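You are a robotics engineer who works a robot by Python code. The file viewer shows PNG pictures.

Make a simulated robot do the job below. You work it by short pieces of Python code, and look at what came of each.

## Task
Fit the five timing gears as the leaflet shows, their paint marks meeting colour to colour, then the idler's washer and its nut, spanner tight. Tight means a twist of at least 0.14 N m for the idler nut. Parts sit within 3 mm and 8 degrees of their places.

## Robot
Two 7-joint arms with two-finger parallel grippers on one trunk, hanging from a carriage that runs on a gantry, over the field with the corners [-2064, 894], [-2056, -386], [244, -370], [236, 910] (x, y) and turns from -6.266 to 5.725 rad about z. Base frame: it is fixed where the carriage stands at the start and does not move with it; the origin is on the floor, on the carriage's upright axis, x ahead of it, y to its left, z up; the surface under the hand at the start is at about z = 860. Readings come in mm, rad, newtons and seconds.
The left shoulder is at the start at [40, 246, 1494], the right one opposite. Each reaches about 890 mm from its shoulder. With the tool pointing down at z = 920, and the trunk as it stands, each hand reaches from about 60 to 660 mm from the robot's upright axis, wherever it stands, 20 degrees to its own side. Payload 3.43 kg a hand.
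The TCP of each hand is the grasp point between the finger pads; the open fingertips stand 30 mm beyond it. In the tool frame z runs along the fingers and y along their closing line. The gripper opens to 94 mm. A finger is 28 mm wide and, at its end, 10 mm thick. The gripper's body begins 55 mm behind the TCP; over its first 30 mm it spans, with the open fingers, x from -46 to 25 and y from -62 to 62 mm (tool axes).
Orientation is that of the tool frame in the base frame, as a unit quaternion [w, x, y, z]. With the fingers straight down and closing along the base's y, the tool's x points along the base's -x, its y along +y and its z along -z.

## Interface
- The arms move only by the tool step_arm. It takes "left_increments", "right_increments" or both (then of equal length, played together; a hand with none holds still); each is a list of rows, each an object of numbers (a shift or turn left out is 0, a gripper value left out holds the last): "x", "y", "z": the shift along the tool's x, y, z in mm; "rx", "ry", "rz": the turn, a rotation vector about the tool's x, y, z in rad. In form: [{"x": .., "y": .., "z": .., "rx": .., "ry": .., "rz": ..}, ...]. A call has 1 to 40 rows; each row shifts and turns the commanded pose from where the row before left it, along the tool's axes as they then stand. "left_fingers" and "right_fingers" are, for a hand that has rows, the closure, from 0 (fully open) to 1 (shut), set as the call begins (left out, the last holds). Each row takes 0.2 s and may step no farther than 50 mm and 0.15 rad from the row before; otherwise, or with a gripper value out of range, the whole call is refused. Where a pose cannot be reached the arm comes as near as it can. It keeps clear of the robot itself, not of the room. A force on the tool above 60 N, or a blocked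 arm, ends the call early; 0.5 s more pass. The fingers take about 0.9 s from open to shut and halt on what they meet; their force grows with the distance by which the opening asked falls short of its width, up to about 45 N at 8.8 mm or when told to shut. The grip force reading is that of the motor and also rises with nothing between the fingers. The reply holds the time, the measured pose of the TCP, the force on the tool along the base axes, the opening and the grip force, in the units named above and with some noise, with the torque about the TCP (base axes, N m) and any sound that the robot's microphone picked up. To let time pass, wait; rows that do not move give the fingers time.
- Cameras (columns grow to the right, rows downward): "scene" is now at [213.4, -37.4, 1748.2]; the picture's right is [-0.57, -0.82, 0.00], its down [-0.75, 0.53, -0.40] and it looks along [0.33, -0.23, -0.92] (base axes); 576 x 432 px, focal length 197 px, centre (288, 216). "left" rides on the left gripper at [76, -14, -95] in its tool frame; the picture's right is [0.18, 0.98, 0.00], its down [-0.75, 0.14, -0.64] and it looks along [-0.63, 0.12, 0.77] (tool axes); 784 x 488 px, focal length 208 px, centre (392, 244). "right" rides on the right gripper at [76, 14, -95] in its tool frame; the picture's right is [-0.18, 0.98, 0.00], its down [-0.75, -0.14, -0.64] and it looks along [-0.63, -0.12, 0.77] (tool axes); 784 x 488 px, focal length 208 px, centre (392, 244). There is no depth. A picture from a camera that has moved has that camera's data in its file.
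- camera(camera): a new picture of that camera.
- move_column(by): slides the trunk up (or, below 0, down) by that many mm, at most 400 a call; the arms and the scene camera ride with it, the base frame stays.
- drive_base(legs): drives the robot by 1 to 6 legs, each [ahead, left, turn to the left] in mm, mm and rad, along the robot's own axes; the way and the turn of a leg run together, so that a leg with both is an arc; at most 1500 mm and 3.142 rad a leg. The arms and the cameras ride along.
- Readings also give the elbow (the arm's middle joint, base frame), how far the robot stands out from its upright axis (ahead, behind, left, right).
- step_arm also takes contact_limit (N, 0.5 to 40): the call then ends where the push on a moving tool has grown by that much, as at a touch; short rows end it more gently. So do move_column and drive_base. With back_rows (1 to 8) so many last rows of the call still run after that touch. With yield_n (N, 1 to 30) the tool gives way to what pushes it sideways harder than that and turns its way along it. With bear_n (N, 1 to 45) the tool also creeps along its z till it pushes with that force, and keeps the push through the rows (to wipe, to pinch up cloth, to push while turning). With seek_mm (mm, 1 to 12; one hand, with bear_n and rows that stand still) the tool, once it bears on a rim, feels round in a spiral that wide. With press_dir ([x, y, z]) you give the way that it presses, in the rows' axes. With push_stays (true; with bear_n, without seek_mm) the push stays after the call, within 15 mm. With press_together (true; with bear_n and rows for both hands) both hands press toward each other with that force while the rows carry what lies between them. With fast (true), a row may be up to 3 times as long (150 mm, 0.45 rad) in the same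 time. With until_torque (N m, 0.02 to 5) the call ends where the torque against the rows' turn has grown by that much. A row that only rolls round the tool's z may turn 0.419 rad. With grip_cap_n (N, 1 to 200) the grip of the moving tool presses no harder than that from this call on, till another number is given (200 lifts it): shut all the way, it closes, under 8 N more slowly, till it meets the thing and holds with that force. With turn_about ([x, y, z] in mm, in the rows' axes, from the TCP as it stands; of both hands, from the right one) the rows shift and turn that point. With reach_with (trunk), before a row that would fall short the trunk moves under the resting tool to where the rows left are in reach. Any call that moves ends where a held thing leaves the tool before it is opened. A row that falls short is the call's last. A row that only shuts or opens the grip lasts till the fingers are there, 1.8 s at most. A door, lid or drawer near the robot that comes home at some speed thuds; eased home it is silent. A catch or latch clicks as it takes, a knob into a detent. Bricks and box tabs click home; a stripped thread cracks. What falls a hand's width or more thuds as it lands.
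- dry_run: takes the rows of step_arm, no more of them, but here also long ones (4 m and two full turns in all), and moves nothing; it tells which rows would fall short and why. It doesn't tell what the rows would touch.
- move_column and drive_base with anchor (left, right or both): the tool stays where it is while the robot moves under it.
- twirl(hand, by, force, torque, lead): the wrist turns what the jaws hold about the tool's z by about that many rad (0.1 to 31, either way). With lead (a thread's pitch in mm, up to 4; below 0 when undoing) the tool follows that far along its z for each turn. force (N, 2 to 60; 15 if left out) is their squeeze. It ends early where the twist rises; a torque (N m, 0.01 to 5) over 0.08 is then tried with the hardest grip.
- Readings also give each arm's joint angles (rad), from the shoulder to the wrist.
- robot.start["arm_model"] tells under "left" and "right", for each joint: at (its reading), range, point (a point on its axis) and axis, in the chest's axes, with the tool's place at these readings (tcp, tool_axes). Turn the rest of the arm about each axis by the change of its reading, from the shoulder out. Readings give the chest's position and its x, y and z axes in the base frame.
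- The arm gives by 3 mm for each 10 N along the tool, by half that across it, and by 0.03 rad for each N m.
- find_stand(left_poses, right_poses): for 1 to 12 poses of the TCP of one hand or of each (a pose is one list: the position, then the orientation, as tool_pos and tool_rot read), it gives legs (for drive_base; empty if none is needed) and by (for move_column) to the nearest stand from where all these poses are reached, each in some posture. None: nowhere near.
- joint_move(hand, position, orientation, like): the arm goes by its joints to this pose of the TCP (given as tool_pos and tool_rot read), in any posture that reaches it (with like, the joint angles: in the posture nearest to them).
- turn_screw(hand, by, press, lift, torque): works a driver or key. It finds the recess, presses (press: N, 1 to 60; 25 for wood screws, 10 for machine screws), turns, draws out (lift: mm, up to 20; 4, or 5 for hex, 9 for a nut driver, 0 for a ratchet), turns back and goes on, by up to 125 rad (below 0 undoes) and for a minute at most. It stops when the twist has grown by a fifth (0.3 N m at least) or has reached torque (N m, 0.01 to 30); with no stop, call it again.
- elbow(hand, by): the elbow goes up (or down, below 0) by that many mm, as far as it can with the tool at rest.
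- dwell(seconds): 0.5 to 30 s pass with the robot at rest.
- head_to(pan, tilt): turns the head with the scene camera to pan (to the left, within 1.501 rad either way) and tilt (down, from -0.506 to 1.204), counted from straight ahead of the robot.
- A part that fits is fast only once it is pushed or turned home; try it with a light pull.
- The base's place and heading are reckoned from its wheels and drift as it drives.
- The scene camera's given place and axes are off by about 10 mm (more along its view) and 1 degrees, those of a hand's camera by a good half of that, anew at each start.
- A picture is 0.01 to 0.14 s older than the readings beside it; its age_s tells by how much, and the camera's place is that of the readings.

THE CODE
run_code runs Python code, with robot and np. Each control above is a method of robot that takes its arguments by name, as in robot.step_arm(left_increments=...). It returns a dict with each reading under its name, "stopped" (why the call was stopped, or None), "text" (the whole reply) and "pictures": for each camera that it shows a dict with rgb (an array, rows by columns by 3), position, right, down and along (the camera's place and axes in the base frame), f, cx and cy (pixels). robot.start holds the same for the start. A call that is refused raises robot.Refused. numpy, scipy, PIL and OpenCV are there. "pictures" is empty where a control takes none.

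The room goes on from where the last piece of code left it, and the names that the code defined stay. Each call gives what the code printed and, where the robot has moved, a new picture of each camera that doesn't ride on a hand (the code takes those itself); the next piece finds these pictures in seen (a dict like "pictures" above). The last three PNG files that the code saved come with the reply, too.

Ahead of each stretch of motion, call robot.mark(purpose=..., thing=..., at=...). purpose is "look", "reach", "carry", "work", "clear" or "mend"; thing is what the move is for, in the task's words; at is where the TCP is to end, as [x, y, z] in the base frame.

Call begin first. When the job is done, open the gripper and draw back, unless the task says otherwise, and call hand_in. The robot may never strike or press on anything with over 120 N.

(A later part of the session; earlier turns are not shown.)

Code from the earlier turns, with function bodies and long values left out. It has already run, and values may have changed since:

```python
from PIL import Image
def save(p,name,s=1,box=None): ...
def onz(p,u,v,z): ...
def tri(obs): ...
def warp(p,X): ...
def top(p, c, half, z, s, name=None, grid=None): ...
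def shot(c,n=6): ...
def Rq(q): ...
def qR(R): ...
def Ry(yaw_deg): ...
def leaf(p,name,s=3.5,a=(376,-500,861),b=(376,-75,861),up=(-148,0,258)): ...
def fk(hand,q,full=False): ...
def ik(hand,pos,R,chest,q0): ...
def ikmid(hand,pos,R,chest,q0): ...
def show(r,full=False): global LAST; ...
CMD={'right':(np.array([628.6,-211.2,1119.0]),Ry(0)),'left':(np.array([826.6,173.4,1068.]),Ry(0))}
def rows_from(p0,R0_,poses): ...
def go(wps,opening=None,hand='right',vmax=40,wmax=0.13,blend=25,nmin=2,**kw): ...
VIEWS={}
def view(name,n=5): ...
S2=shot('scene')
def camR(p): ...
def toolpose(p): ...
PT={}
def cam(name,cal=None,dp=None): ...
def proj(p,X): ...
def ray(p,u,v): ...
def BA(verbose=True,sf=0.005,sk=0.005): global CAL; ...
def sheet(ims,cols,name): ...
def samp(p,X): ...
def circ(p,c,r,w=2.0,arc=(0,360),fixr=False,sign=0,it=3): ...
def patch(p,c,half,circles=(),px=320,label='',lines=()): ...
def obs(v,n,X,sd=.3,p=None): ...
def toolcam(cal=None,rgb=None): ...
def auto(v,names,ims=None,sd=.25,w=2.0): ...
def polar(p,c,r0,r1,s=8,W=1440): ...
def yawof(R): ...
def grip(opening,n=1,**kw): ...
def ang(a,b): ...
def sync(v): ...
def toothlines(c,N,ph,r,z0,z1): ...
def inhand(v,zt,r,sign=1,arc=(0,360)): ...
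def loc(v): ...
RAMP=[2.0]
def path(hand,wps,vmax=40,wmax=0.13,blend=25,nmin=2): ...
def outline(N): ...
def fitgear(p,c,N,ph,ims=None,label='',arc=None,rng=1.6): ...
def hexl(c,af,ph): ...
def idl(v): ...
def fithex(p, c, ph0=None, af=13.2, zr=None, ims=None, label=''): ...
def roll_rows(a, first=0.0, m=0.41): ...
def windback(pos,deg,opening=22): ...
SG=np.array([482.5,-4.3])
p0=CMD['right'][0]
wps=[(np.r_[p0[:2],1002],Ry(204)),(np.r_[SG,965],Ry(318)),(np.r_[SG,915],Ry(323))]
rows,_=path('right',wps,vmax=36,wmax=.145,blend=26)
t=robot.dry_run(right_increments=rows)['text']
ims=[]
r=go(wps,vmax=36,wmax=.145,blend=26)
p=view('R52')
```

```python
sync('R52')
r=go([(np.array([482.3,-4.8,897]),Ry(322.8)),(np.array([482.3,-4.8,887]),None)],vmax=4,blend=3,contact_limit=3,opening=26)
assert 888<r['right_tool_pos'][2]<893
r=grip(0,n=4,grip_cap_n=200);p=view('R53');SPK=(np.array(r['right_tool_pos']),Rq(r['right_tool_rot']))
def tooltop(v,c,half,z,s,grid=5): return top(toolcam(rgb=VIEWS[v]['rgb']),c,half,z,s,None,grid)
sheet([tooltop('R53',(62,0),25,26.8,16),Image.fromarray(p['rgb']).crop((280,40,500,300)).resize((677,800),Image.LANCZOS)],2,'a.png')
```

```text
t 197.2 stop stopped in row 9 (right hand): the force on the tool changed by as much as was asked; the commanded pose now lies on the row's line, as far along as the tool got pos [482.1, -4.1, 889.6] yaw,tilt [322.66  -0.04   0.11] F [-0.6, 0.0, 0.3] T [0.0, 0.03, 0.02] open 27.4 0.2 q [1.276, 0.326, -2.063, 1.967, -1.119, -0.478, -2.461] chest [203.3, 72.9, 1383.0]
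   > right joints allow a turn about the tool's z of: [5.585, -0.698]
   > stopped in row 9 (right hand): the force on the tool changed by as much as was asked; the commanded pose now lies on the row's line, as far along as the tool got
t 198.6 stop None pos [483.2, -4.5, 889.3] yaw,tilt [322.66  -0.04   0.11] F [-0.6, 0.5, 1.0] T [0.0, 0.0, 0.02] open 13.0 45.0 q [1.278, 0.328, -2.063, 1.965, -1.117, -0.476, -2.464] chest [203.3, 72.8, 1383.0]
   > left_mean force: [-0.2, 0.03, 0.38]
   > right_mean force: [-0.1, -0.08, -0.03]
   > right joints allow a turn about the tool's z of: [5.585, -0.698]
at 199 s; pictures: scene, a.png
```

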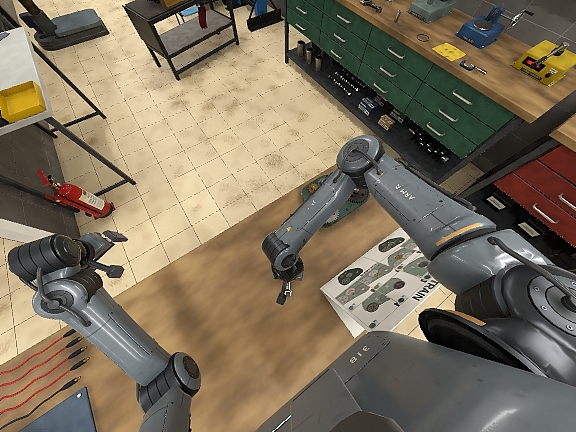

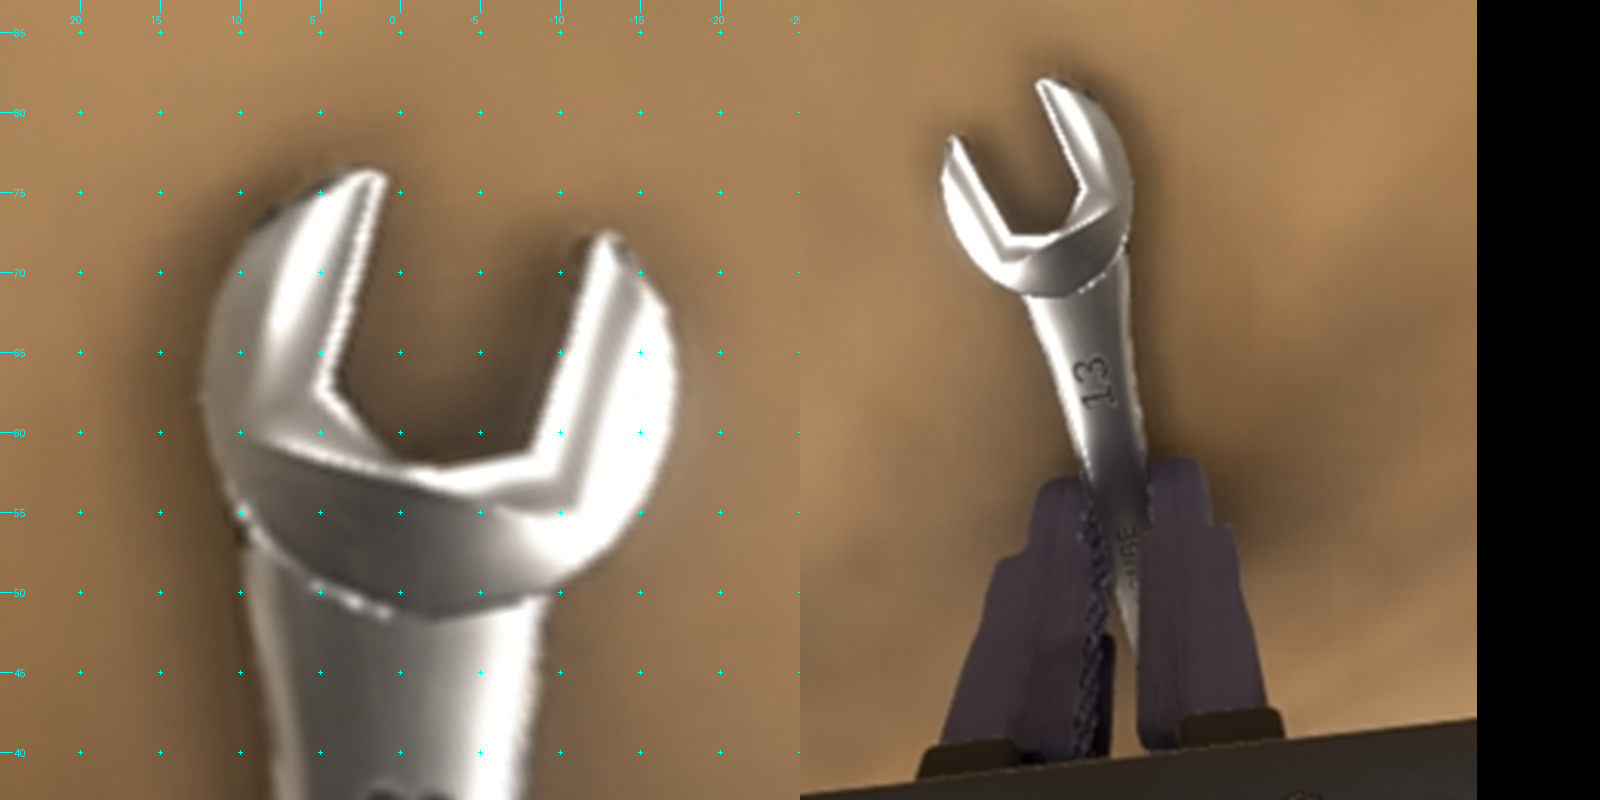

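```python
JAW=np.array([65.2,-3.2,28.7]);JD=np.array([np.cos(np.radians(14.8)),-np.sin(np.radians(14.8)),0])
def sp_pose(yaw,back,z,N=None):
    R=Ry(yaw);N=PT['s4'] if N is None else N;return np.r_[(N-R.apply(JAW+JD*back))[:2],z],R
tg,Rt=sp_pose(244.9,17,973)
p0=CMD['right'][0]
wps=[(np.r_[p0[:2],965],Ry(320)),(np.r_[(.45*p0+.55*tg)[:2],996],Ry(272)),(tg+[0,0,23],Rt),(tg,None)]
RAMP[0]=4;rows,_=path('right',wps,vmax=32,blend=35);t=robot.dry_run(right_increments=rows)['text'];print(tg,len(rows),t)
assert 'every row' in t
robot.mark(purpose='carry',thing="spanner",at=list(sp_pose(244.9,0,957)[0]))
RAMP[0]=4;r=go(wps,vmax=32,blend=35)
p=view('R54');save(p,'r.png',2)
sheet([tooltop('R54',(62,0),25,26.8,16),tooltop('R54',(75,-5),25,cam('R54')['tcp'][2]-933.6,16)],2,'a.png')
```

```text
[ 621.41 -434.5   973.  ] 20 every row is in reach
t 203.0 stop None pos [622.7, -435.8, 974.1] yaw,tilt [245.     0.13  -0.22] F [0.6, 0.1, -0.4] T [0.0, 0.03, -0.01] open 13.0 44.6 q [1.574, 1.255, -2.04, 1.587, -1.108, -0.007, -2.375] chest [203.2, 72.9, 1382.8]
   > right joints allow a turn about the tool's z of: [5.411, -0.698]
at 203 s; pictures: scene, r.png, a.png
```

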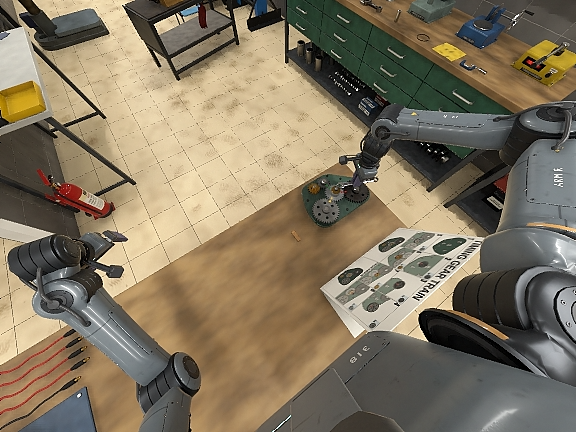

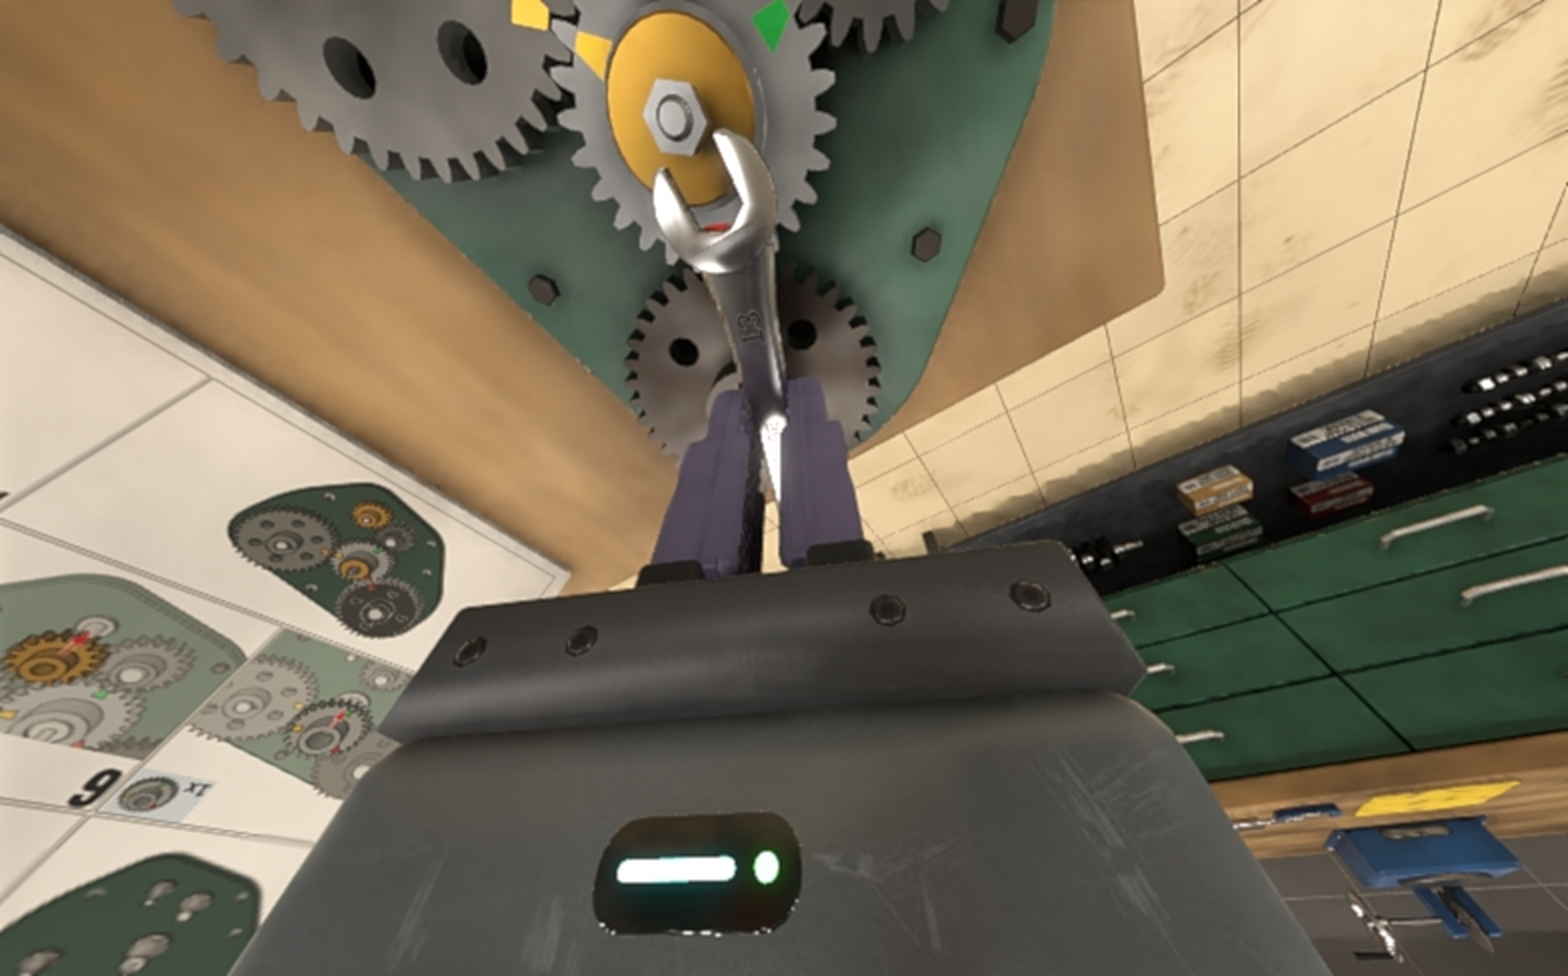

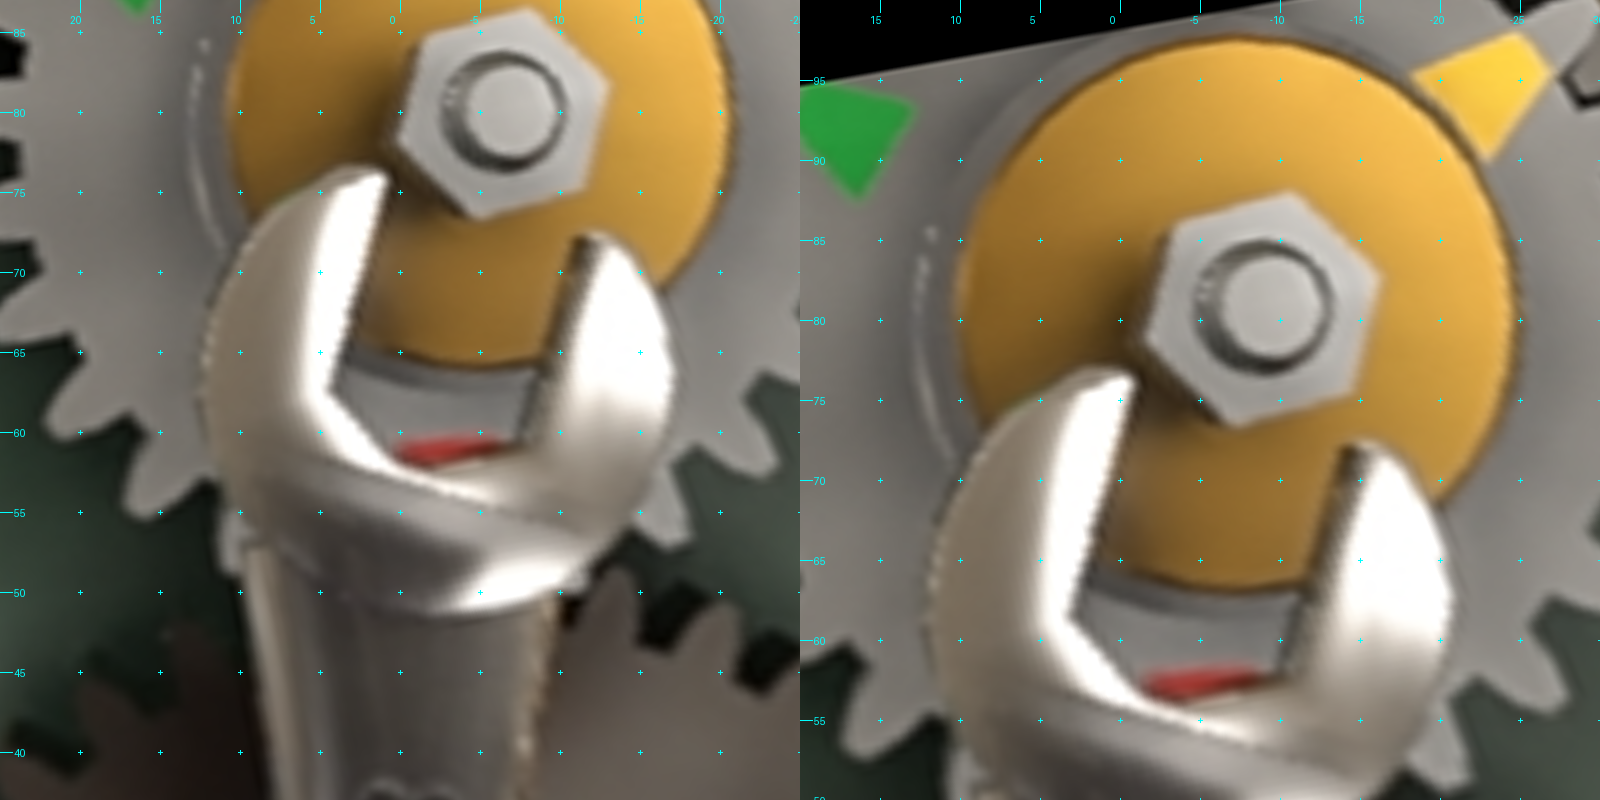

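```python
JAW=np.array([65.2,-3.65,28.7])
def nut_tool(v,guess,ims=None):
    z=cam(v)['tcp'][2]-933.6;tc=toolcam(rgb=VIEWS[v]['rgb'])
    c,rr=circ(tc,[guess[0],guess[1],z],4.2,w=1.6,sign=1,it=4)
    e=c[:2]-JAW[:2];al=e@JD[:2];lat=e@np.array([-JD[1],JD[0]]);print('nut in tool',c,round(rr,2),'along',round(al,2),'lateral',round(lat,2))
    if ims is not None: ims.append(patch(tc,np.array([70,-5,z]),22,[(c,rr)],px=750,label=v))
    return c,al,lat
ims=[]
p0,Rc=CMD['right'];dz=956.8-cam('R54')['tcp'][2]
r=go([(p0+Rc.apply([.9,-1.25,0])+[0,0,dz],None)],vmax=6,contact_limit=4)
p=view('R55');c,al,lat=nut_tool('R55',(79.8,-7.6),ims);sheet(ims,1,'a.png')
```

```text
t 204.3 stop None pos [622.0, -432.6, 958.3] yaw,tilt [245.     0.13  -0.22] F [-0.6, 0.3, -0.7] T [0.01, -0.02, 0.0] open 13.0 45.3 q [1.534, 1.236, -2.047, 1.566, -1.065, -0.01, -2.374] chest [203.3, 72.9, 1382.8]
   > right joints allow a turn about the tool's z of: [5.411, -0.698]
nut in tool [79.18 -7.9  23.85] 4.32 along 14.6 lateral -0.54
at 204 s; pictures: scene, a.png
```

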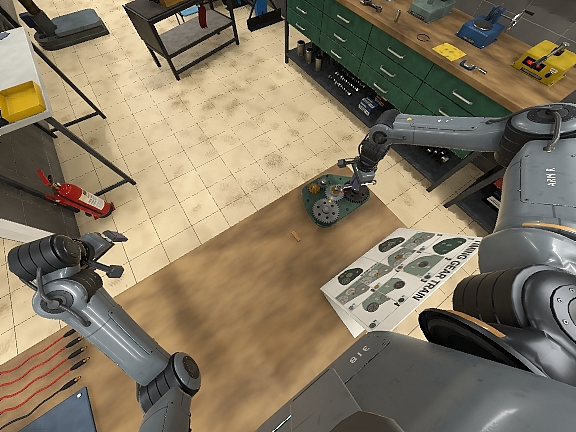

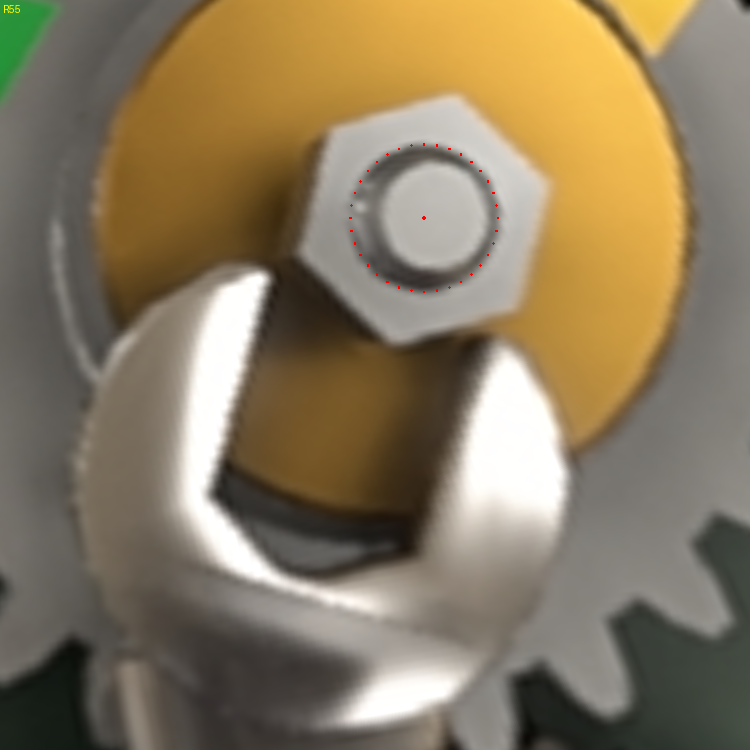

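```python
JL=np.array([-JD[1],JD[0],0]);p0,Rc=CMD['right']
r=go([(p0+Rc.apply(JD*1.2+JL*lat)+[0,0,-.3],None),(p0+Rc.apply(JD*(al+.3)+JL*lat)+[0,0,-.5],None)],vmax=2.2,blend=.3,contact_limit=6)
ims=[];p=view('R56');c,al,lat=nut_tool('R56',(65.2,-3.65) if not r['stopped'] else (77,-6.8),ims);sheet(ims,1,'a.png')
```

```text
t 205.8 stop stopped in row 5 (right hand): the force on the tool changed by as much as was asked; the commanded pose now lies on the row's line, as far along as the tool got pos [622.2, -431.0, 956.4] yaw,tilt [245.09   0.23  -0.28] F [-0.3, 0.2, -0.2] T [0.02, -0.01, 0.07] open 13.0 45.6 q [1.531, 1.234, -2.044, 1.571, -1.066, -0.014, -2.37] chest [203.2, 73.0, 1382.7]
   > right joints allow a turn about the tool's z of: [5.411, -0.698]
   > stopped in row 5 (right hand): the force on the tool changed by as much as was asked; the commanded pose now lies on the row's line, as far along as the tool got
nut in tool [77.08 -6.58 23.09] 4.31 along 12.24 lateral 0.2
at 206 s; pictures: scene, a.png
```

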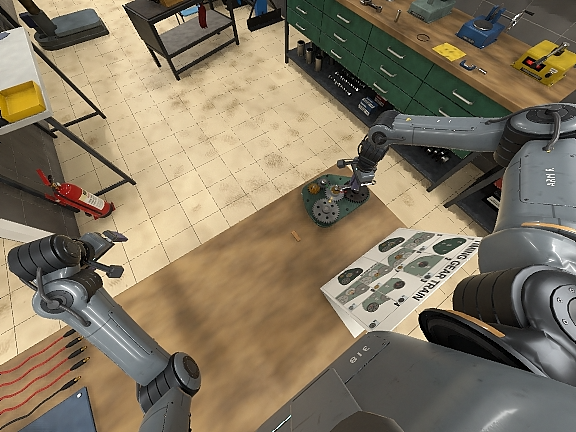

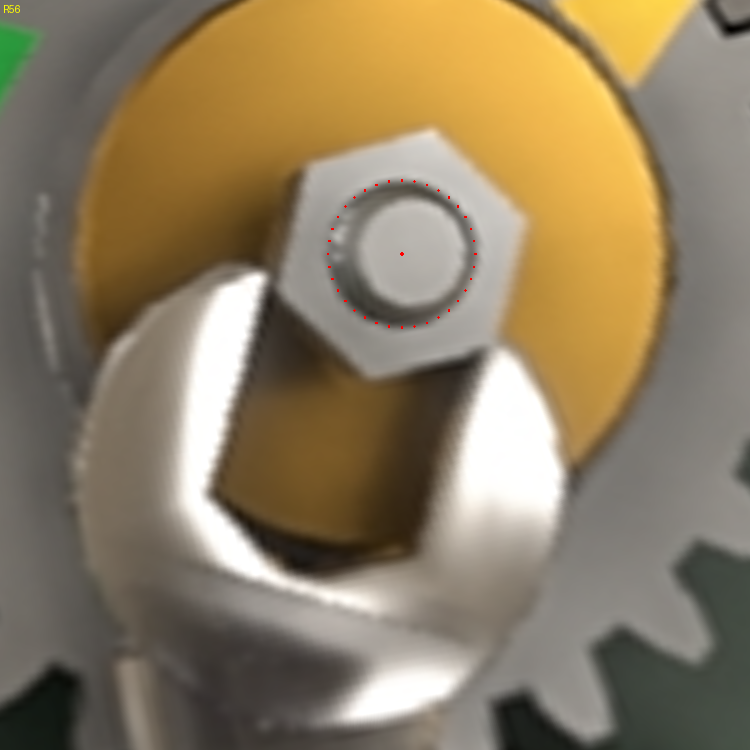

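```python
def lrow(d): return {'x':float(JL[0]*d),'y':float(JL[1]*d)}
robot.mark(purpose='work',thing="spanner on the idler nut",at=list(sp_pose(244.9,0,957)[0]))
rows=[lrow(-.25)]*3+[lrow(0)]*2+[lrow(.2)]*2+[lrow(0)]*4
r=robot.step_arm(right_increments=rows,bear_n=4,press_dir=[float(x) for x in JD]);show(r)
CMD['right']=(np.array(r['right_tool_pos']),Rq(r['right_tool_rot']))
ims=[];p=view('R57');q=cam('R57');g=q['R'].inv().apply(np.r_[PT['s4'][:2],933.6]-q['tcp']);print(g)
c,al,lat=nut_tool('R57',g,ims);sheet(ims,1,'a.png')
```

```text
t 208.3 stop None pos [624.1, -419.9, 956.7] yaw,tilt [245.25   0.19  -0.12] F [-2.0, -0.8, 1.1] T [0.08, 0.0, 0.13] open 13.0 45.2 q [1.527, 1.222, -2.037, 1.588, -1.068, -0.024, -2.342] chest [203.1, 72.8, 1382.8]
   > left_mean force: [0.3, 0.01, -0.25]
   > right_mean force: [-1.78, -0.49, 0.5]
   > right joints allow a turn about the tool's z of: [5.411, -0.698]
[66.7  -3.37 22.46]
nut in tool [66.27 -3.34 22.62] 4.37 along 0.95 lateral 0.57
at 208 s; pictures: scene, a.png
```

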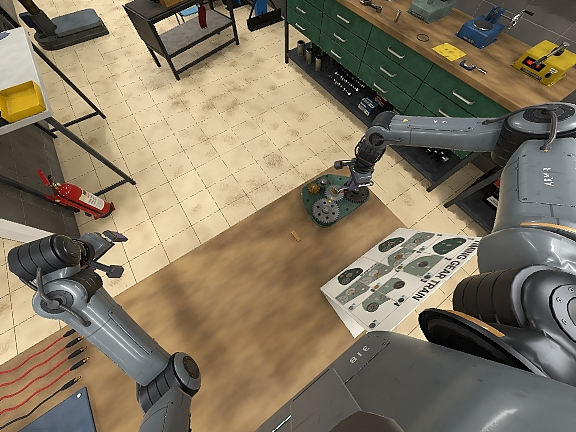

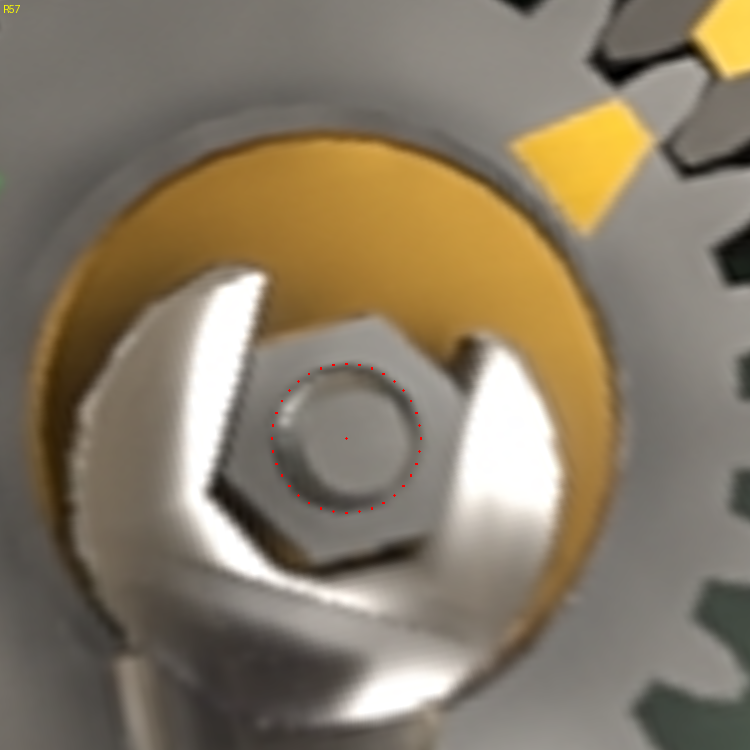

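```python
sheet([tooltop(v,(40,0),(42,20),26.8,10) for v in ('R54','R55','R56','R57')],4,'a.png')
for v in ('R54','R55','R56','R57'):
    q=cam(v);print(v,q['tcp'],circ(q,np.r_[PT['s4'][:2],924],18.5,w=2,arc=(20,140)))
```

```text
R54 [ 622.3  -435.51  973.59] (array([ 648.13, -358.46,  924.  ]), np.float64(18.17674191303646))
R55 [ 621.76 -432.55  957.45] (array([ 648.05, -357.25,  924.  ]), np.float64(18.1814731824782))
R56 [ 622.79 -430.41  956.69] (array([ 649.05, -357.55,  924.  ]), np.float64(18.201804464202656))
R57 [ 624.26 -419.26  956.22] (array([ 648.92, -357.37,  924.  ]), np.float64(18.08595673690266))
at 208 s; pictures: a.png
```

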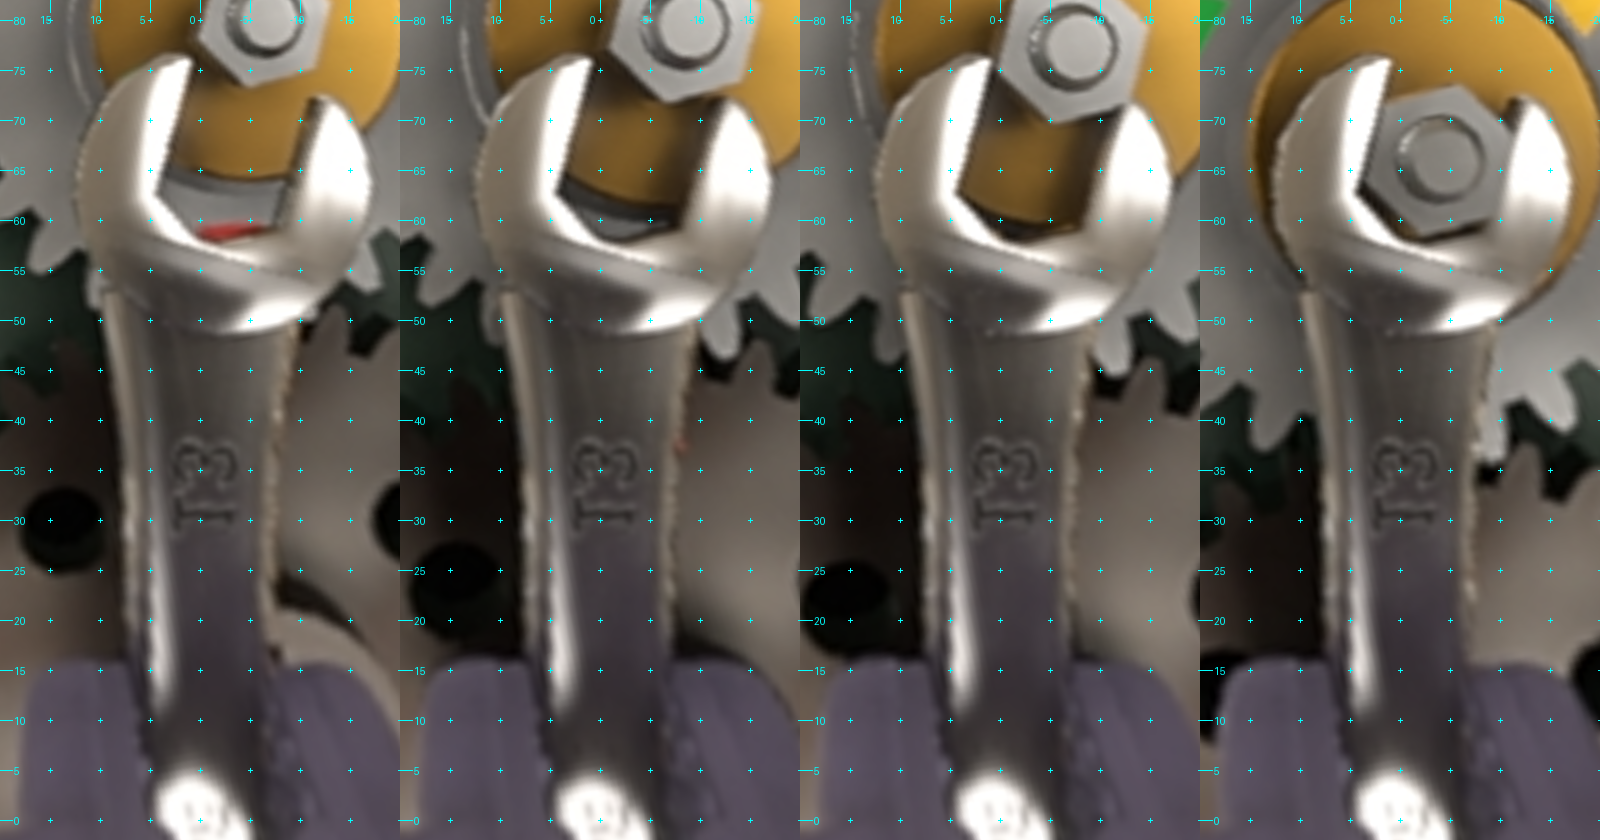

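```python
PIV=[66.2,-3.3,28.0]
def nut_torque(r):
    R=Rq(r['right_tool_rot']);d=-R.apply(PIV)/1000;F=np.array(r.get('right_mean force',r['right_force']))
    return r['right_wrist_torque'][2]+np.cross(d,F)[2]
robot.mark(purpose='work',thing="idler nut, with the spanner",at=list(sp_pose(228,0,957)[0]))
rows=[{'rz':.02}]+[{'rz':.035}]*7+[{'rz':.02}]+[{'rz':0}]*3
r=robot.step_arm(right_increments=rows,turn_about=PIV,until_torque=0.5);show(r);print('nut torque',nut_torque(r))
CMD['right']=(np.array(r['right_tool_pos']),Rq(r['right_tool_rot']))
ims=[];p=view('R58');c,al,lat=nut_tool('R58',PIV,ims);fithex(cam('R58'),np.r_[PT['s4'][:2],933.5],yawof(cam('R58')['R'])[0]+44.8,ims=ims,label='R58');sheet(ims,2,'a.png')
```

```text
t 211.9 stop None pos [608.4, -410.7, 957.1] yaw,tilt [229.03  -0.05  -0.1 ] F [-0.8, 0.8, 0.0] T [0.05, 0.03, 0.27] open 13.0 45.8 q [1.496, 1.264, -1.997, 1.665, -1.077, -0.07, -2.035] chest [203.1, 73.0, 1382.8]
   > left_mean force: [0.18, -0.1, 0.06]
   > right_mean force: [-1.01, 0.58, -0.01]
   > right joints allow a turn about the tool's z of: [5.061, -1.047]
nut torque 0.19363861687289943
nut in tool [66.04 -3.66 22.87] 4.34 along 0.82 lateral 0.21
R58 hex [ 648.94 -358.16  933.5 ] flats normal 35.7 on axis [ 648.91 -358.14  933.27]
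at 212 s; pictures: scene, a.png
```

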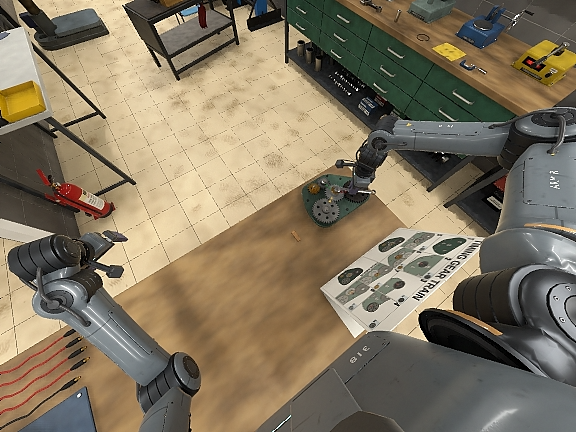

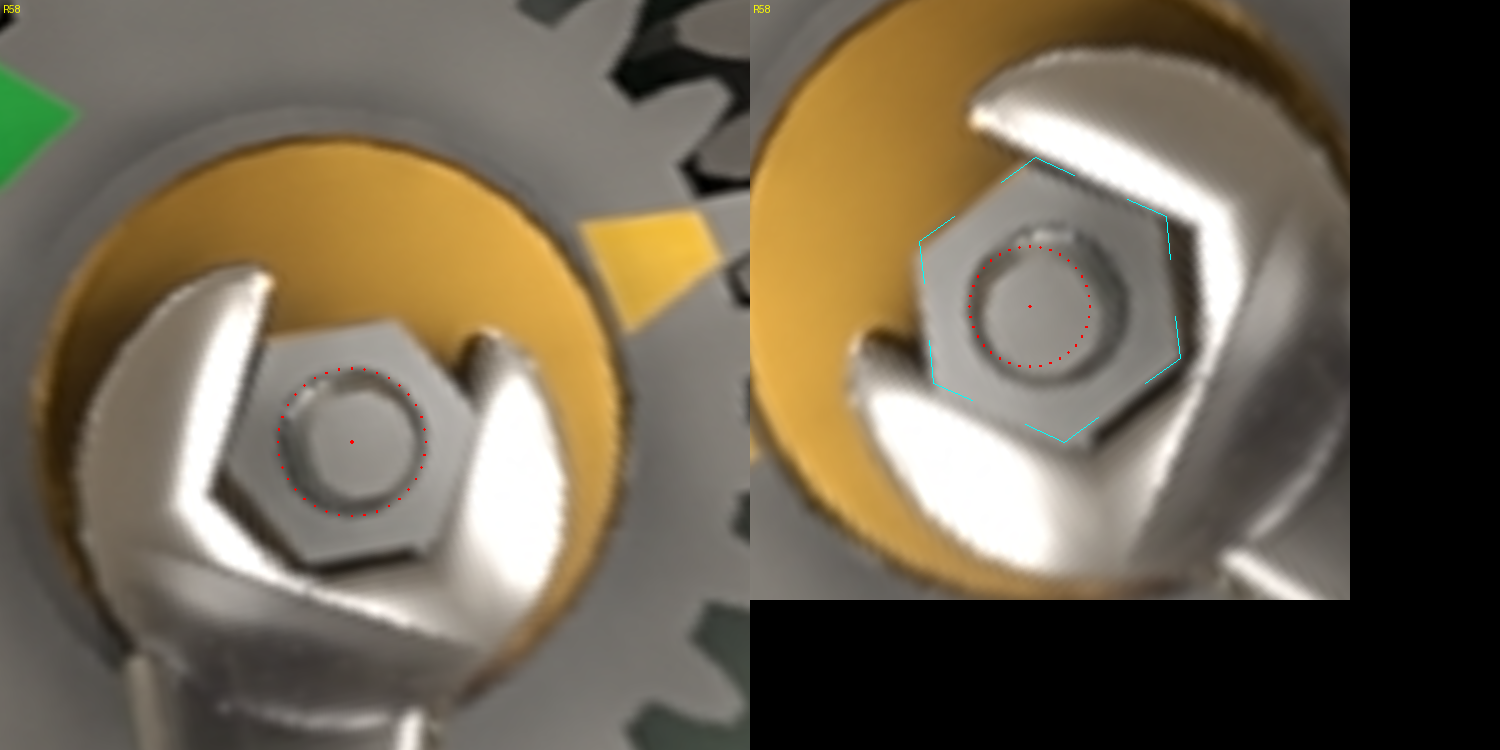

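```python
robot.mark(purpose='work',thing="idler nut, with the spanner",at=list(sp_pose(220,0,957)[0]))
rows=[{'rz':.02}]+[{'rz':.03}]*4+[{'rz':.02}]+[{'rz':0}]*4
r=robot.step_arm(right_increments=rows,turn_about=PIV,until_torque=0.35);show(r);print('nut torque',nut_torque(r))
CMD['right']=(np.array(r['right_tool_pos']),Rq(r['right_tool_rot']))
ims=[];p=view('R59');c,al,lat=nut_tool('R59',PIV,ims);fithex(cam('R59'),np.r_[PT['s4'][:2],933.5],yawof(cam('R59')['R'])[0]+48,ims=ims,label='R59');sheet(ims,2,'a.png')
```

```text
t 214.8 stop None pos [601.6, -403.1, 956.9] yaw,tilt [219.73   0.1   -0.4 ] F [-0.8, 1.2, 0.2] T [-0.01, -0.09, 0.41] open 13.0 44.9 q [1.478, 1.278, -1.977, 1.705, -1.087, -0.094, -1.854] chest [203.3, 72.9, 1382.8]
   > left_mean force: [-0.11, 0.14, -0.08]
   > right_mean force: [-0.34, -1.05, -1.23]
   > right joints allow a turn about the tool's z of: [4.887, -1.222]
nut torque 0.44600821879264085
nut in tool [66.04 -3.88 22.85] 4.34 along 0.87 lateral -0.01
R59 hex [ 648.71 -357.84  933.5 ] flats normal 32.2 on axis [ 648.89 -357.94  934.63]
at 215 s; pictures: scene, a.png
```

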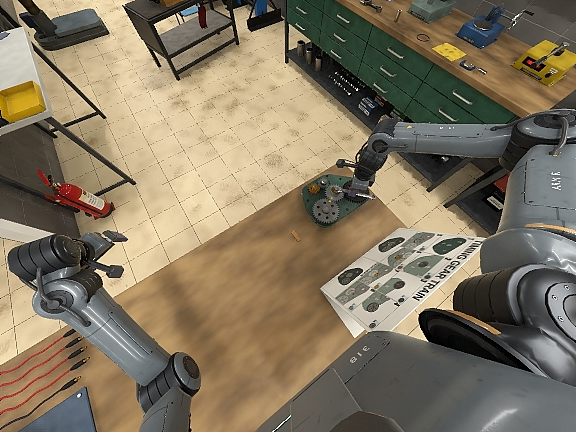

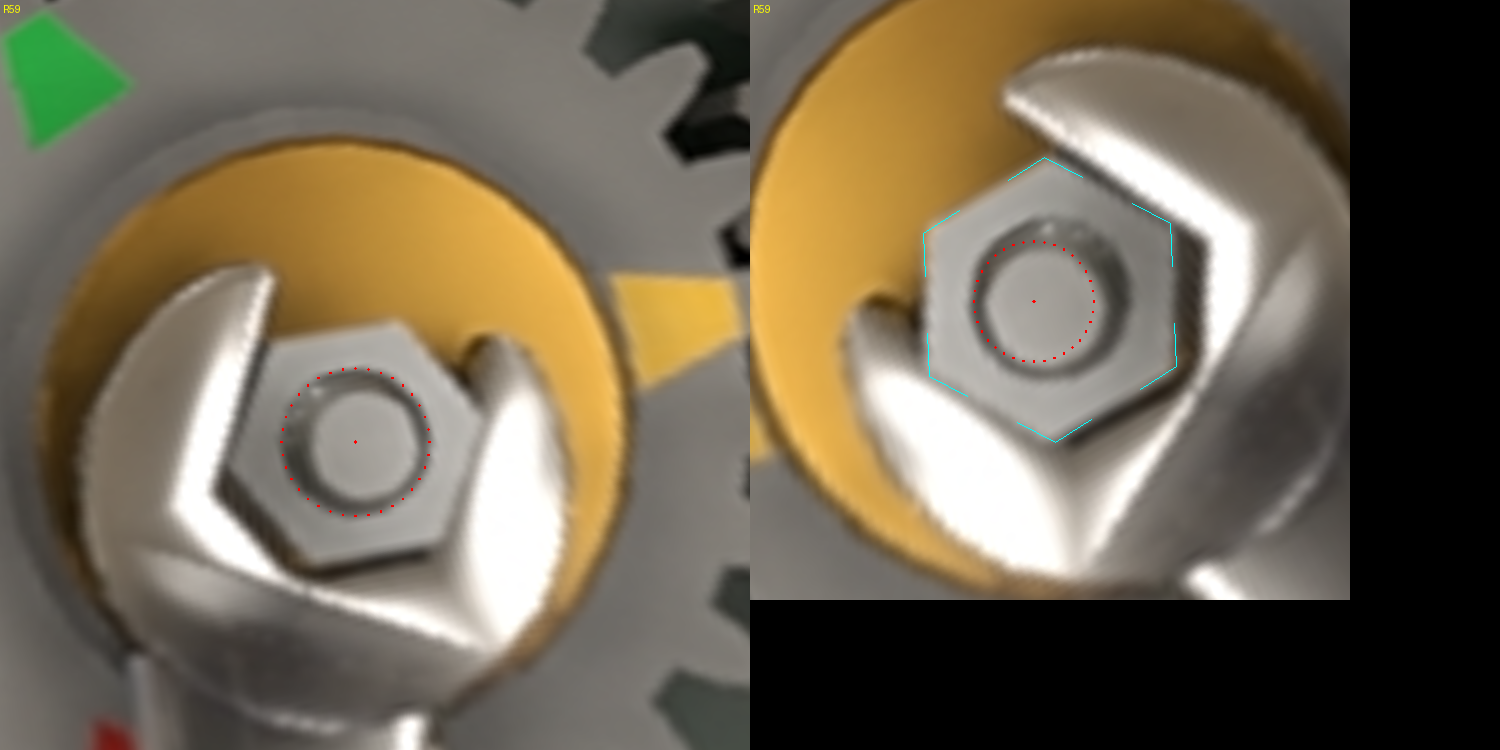

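```python
p0,Rc=CMD['right'];Nw=p0+Rc.apply(PIV);y0=yawof(Rc)[0];R1_=Ry(y0+6.5)
pa=np.r_[(Nw-R1_.apply(PIV))[:2],p0[2]];pb=pa-R1_.apply(JD)*13+[0,0,22]
robot.mark(purpose='clear',thing="spanner, off the idler nut",at=list(pb))
r=go([(pa,R1_),(pb,None)],vmax=5,wmax=.04,blend=1.5,contact_limit=8)
p=view('R60');ims=[];fithex(cam('R60'),np.r_[PT['s4'][:2],933.5],32,ims=ims,label='R60');save(p,'r.png',2);sheet(ims,1,'a.png')
```

```text
t 217.1 stop None pos [599.4, -420.3, 978.5] yaw,tilt [225.9   -0.11   0.04] F [0.7, 0.2, -0.9] T [0.0, 0.01, 0.03] open 13.0 45.0 q [1.522, 1.325, -1.957, 1.703, -1.14, -0.066, -2.004] chest [203.3, 72.9, 1382.8]
   > right joints allow a turn about the tool's z of: [5.061, -1.047]
R60 hex [ 647.57 -357.8   933.5 ] flats normal 27.1 on axis [ 647.86 -358.25  936.42]
at 217 s; pictures: scene, r.png, a.png
```

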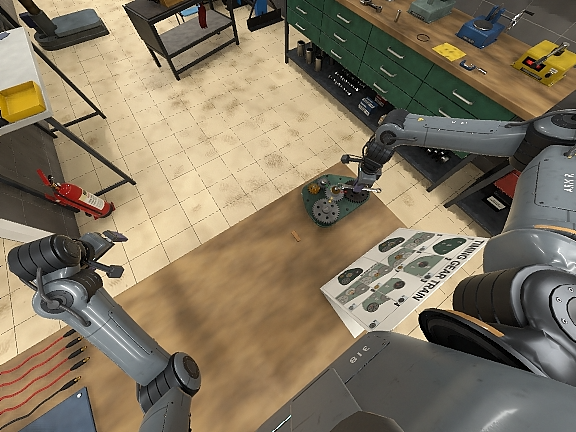

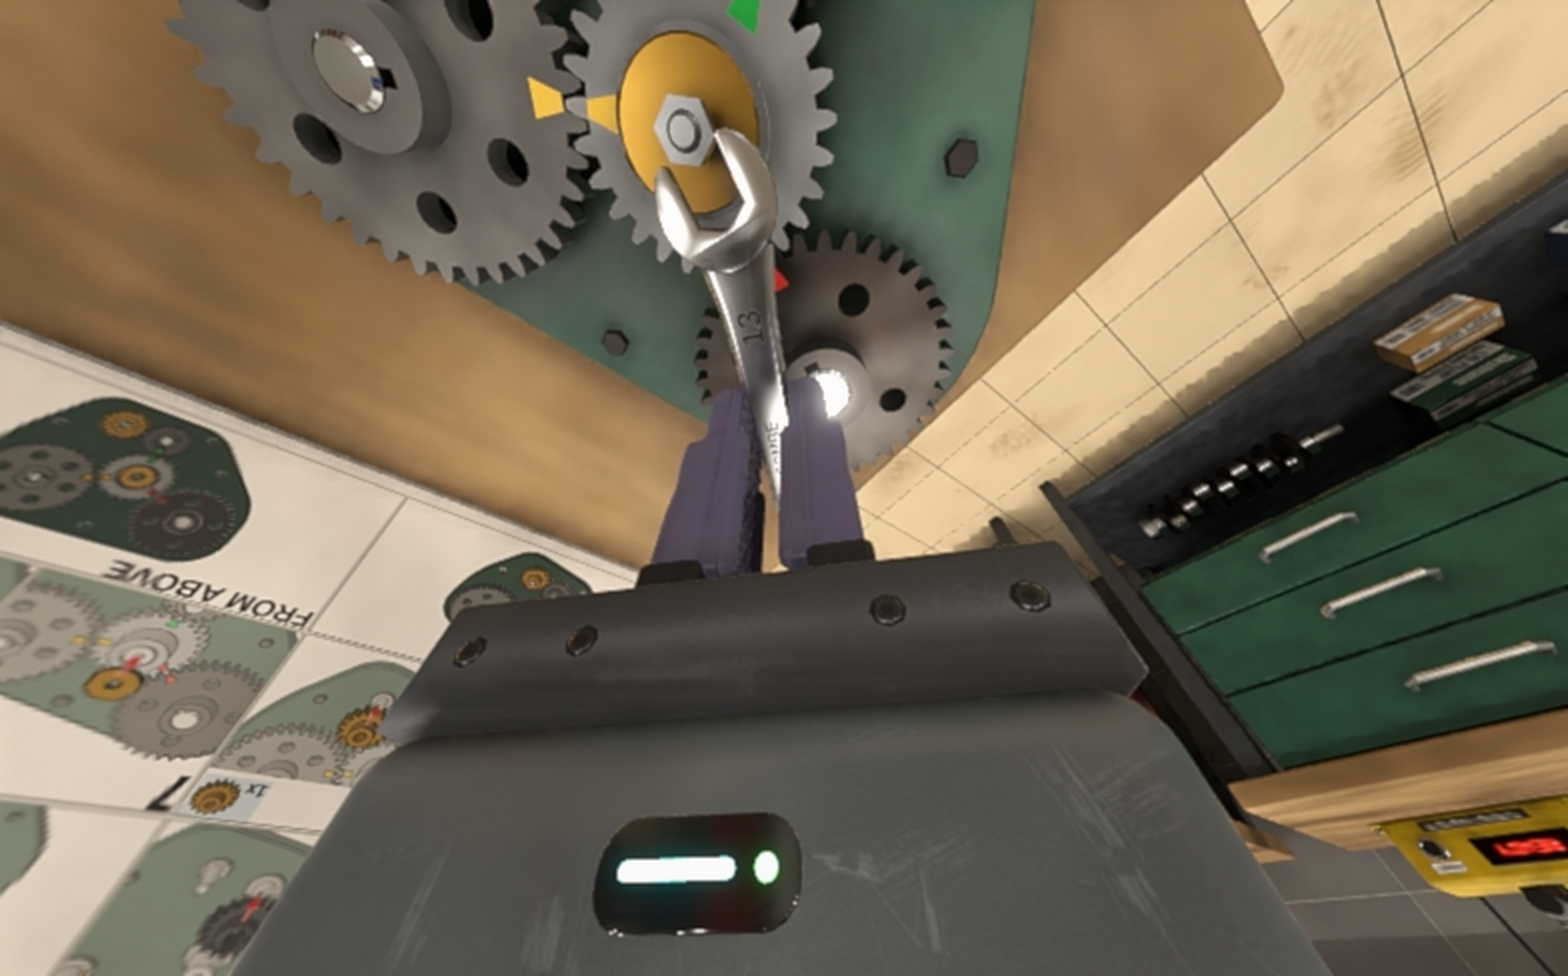

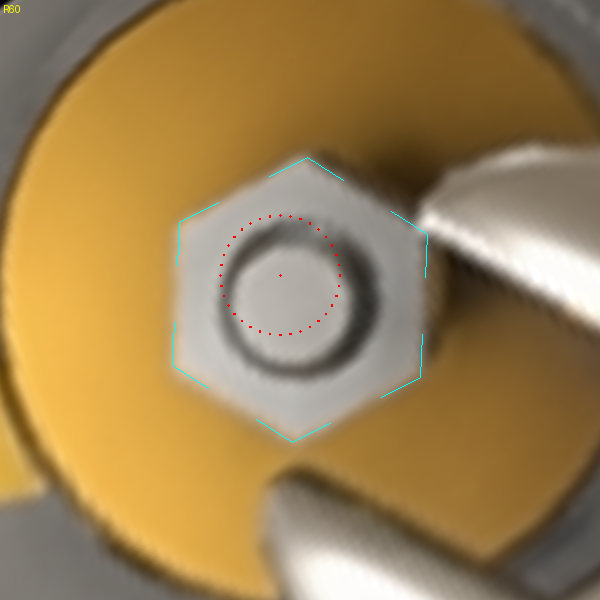

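```python
p0=CMD['right'][0];tg=np.array([482.5,-4.6,899.])
robot.mark(purpose='carry',thing="spanner",at=[482.5,-4.6,890])
r=go([(p0+[-6,20,20],Ry(232)),(np.r_[(.4*p0+.6*tg)[:2],992],Ry(295)),(np.r_[tg[:2],955],Ry(322.7)),(tg,None)],vmax=33,blend=30)
assert not r['stopped']
r=go([(tg-[0,0,12],None)],vmax=2.5,contact_limit=3)
assert r['right_tool_pos'][2]<893
robot.mark(purpose='clear',thing="spanner",at=[545,-130,1090])
r=grip(32);view('R61')
p0=CMD['right'][0]
r=go([(np.r_[p0[:2],985],None),(np.array([545,-130,1090.]),Ry(322.7))],opening=94,vmax=36,blend=45)
p=view('R62');save(p,'r.png',2)
S3=shot('scene')
sheet([top(S2,(530,-220),(260,320),860,1.25),top(S3,(530,-220),(260,320),860,1.25)],2,'a.png')
top(cam('R62'),(655,-355),(115,155),899.7,5,'b.png',None)
```

```text
t 221.2 stop None pos [482.9, -4.3, 900.7] yaw,tilt [322.55  -0.15   0.43] F [0.6, -0.5, -0.9] T [0.0, 0.02, 0.01] open 13.0 45.1 q [1.299, 0.333, -2.054, 1.997, -1.133, -0.468, -2.435] chest [202.0, 71.8, 1382.1]
   > right joints allow a turn about the tool's z of: [5.585, -0.698]
t 223.1 stop stopped in row 7 (right hand): the force on the tool changed by as much as was asked; the commanded pose now lies on the row's line, as far along as the tool got pos [482.5, -2.4, 890.9] yaw,tilt [322.55  -0.04   0.47] F [-0.2, -0.3, 0.5] T [0.03, 0.06, 0.01] open 13.0 44.7 q [1.281, 0.33, -2.063, 1.97, -1.112, -0.476, -2.457] chest [202.0, 71.8, 1382.1]
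   > right joints allow a turn about the tool's z of: [5.585, -0.698]
   > stopped in row 7 (right hand): the force on the tool changed by as much as was asked; the commanded pose now lies on the row's line, as far along as the tool got
t 223.8 stop None pos [482.6, -3.5, 891.6] yaw,tilt [322.55  -0.04   0.47] F [-0.8, 0.5, 0.5] T [0.0, 0.04, -0.01] open 32.2 0.0 q [1.281, 0.332, -2.063, 1.97, -1.11, -0.476, -2.461] chest [202.0, 71.8, 1382.1]
   > left_mean force: [-0.37, 0.03, 0.06]
   > right_mean force: [0.12, -0.07, 0.01]
   > right joints allow a turn about the tool's z of: [5.585, -0.698]
t 226.2 stop None pos [546.1, -129.2, 1089.8] yaw,tilt [322.3    0.03   0.25] F [-0.2, -0.3, -0.1] T [-0.01, 0.05, 0.02] open 93.7 0.0 q [1.861, 0.801, -2.009, 2.328, -1.265, -0.005, -2.573] chest [202.0, 71.8, 1381.7]
   > right joints allow a turn about the tool's z of: [5.585, -0.349]
at 226 s; pictures: scene, r.png, a.png, b.png
```

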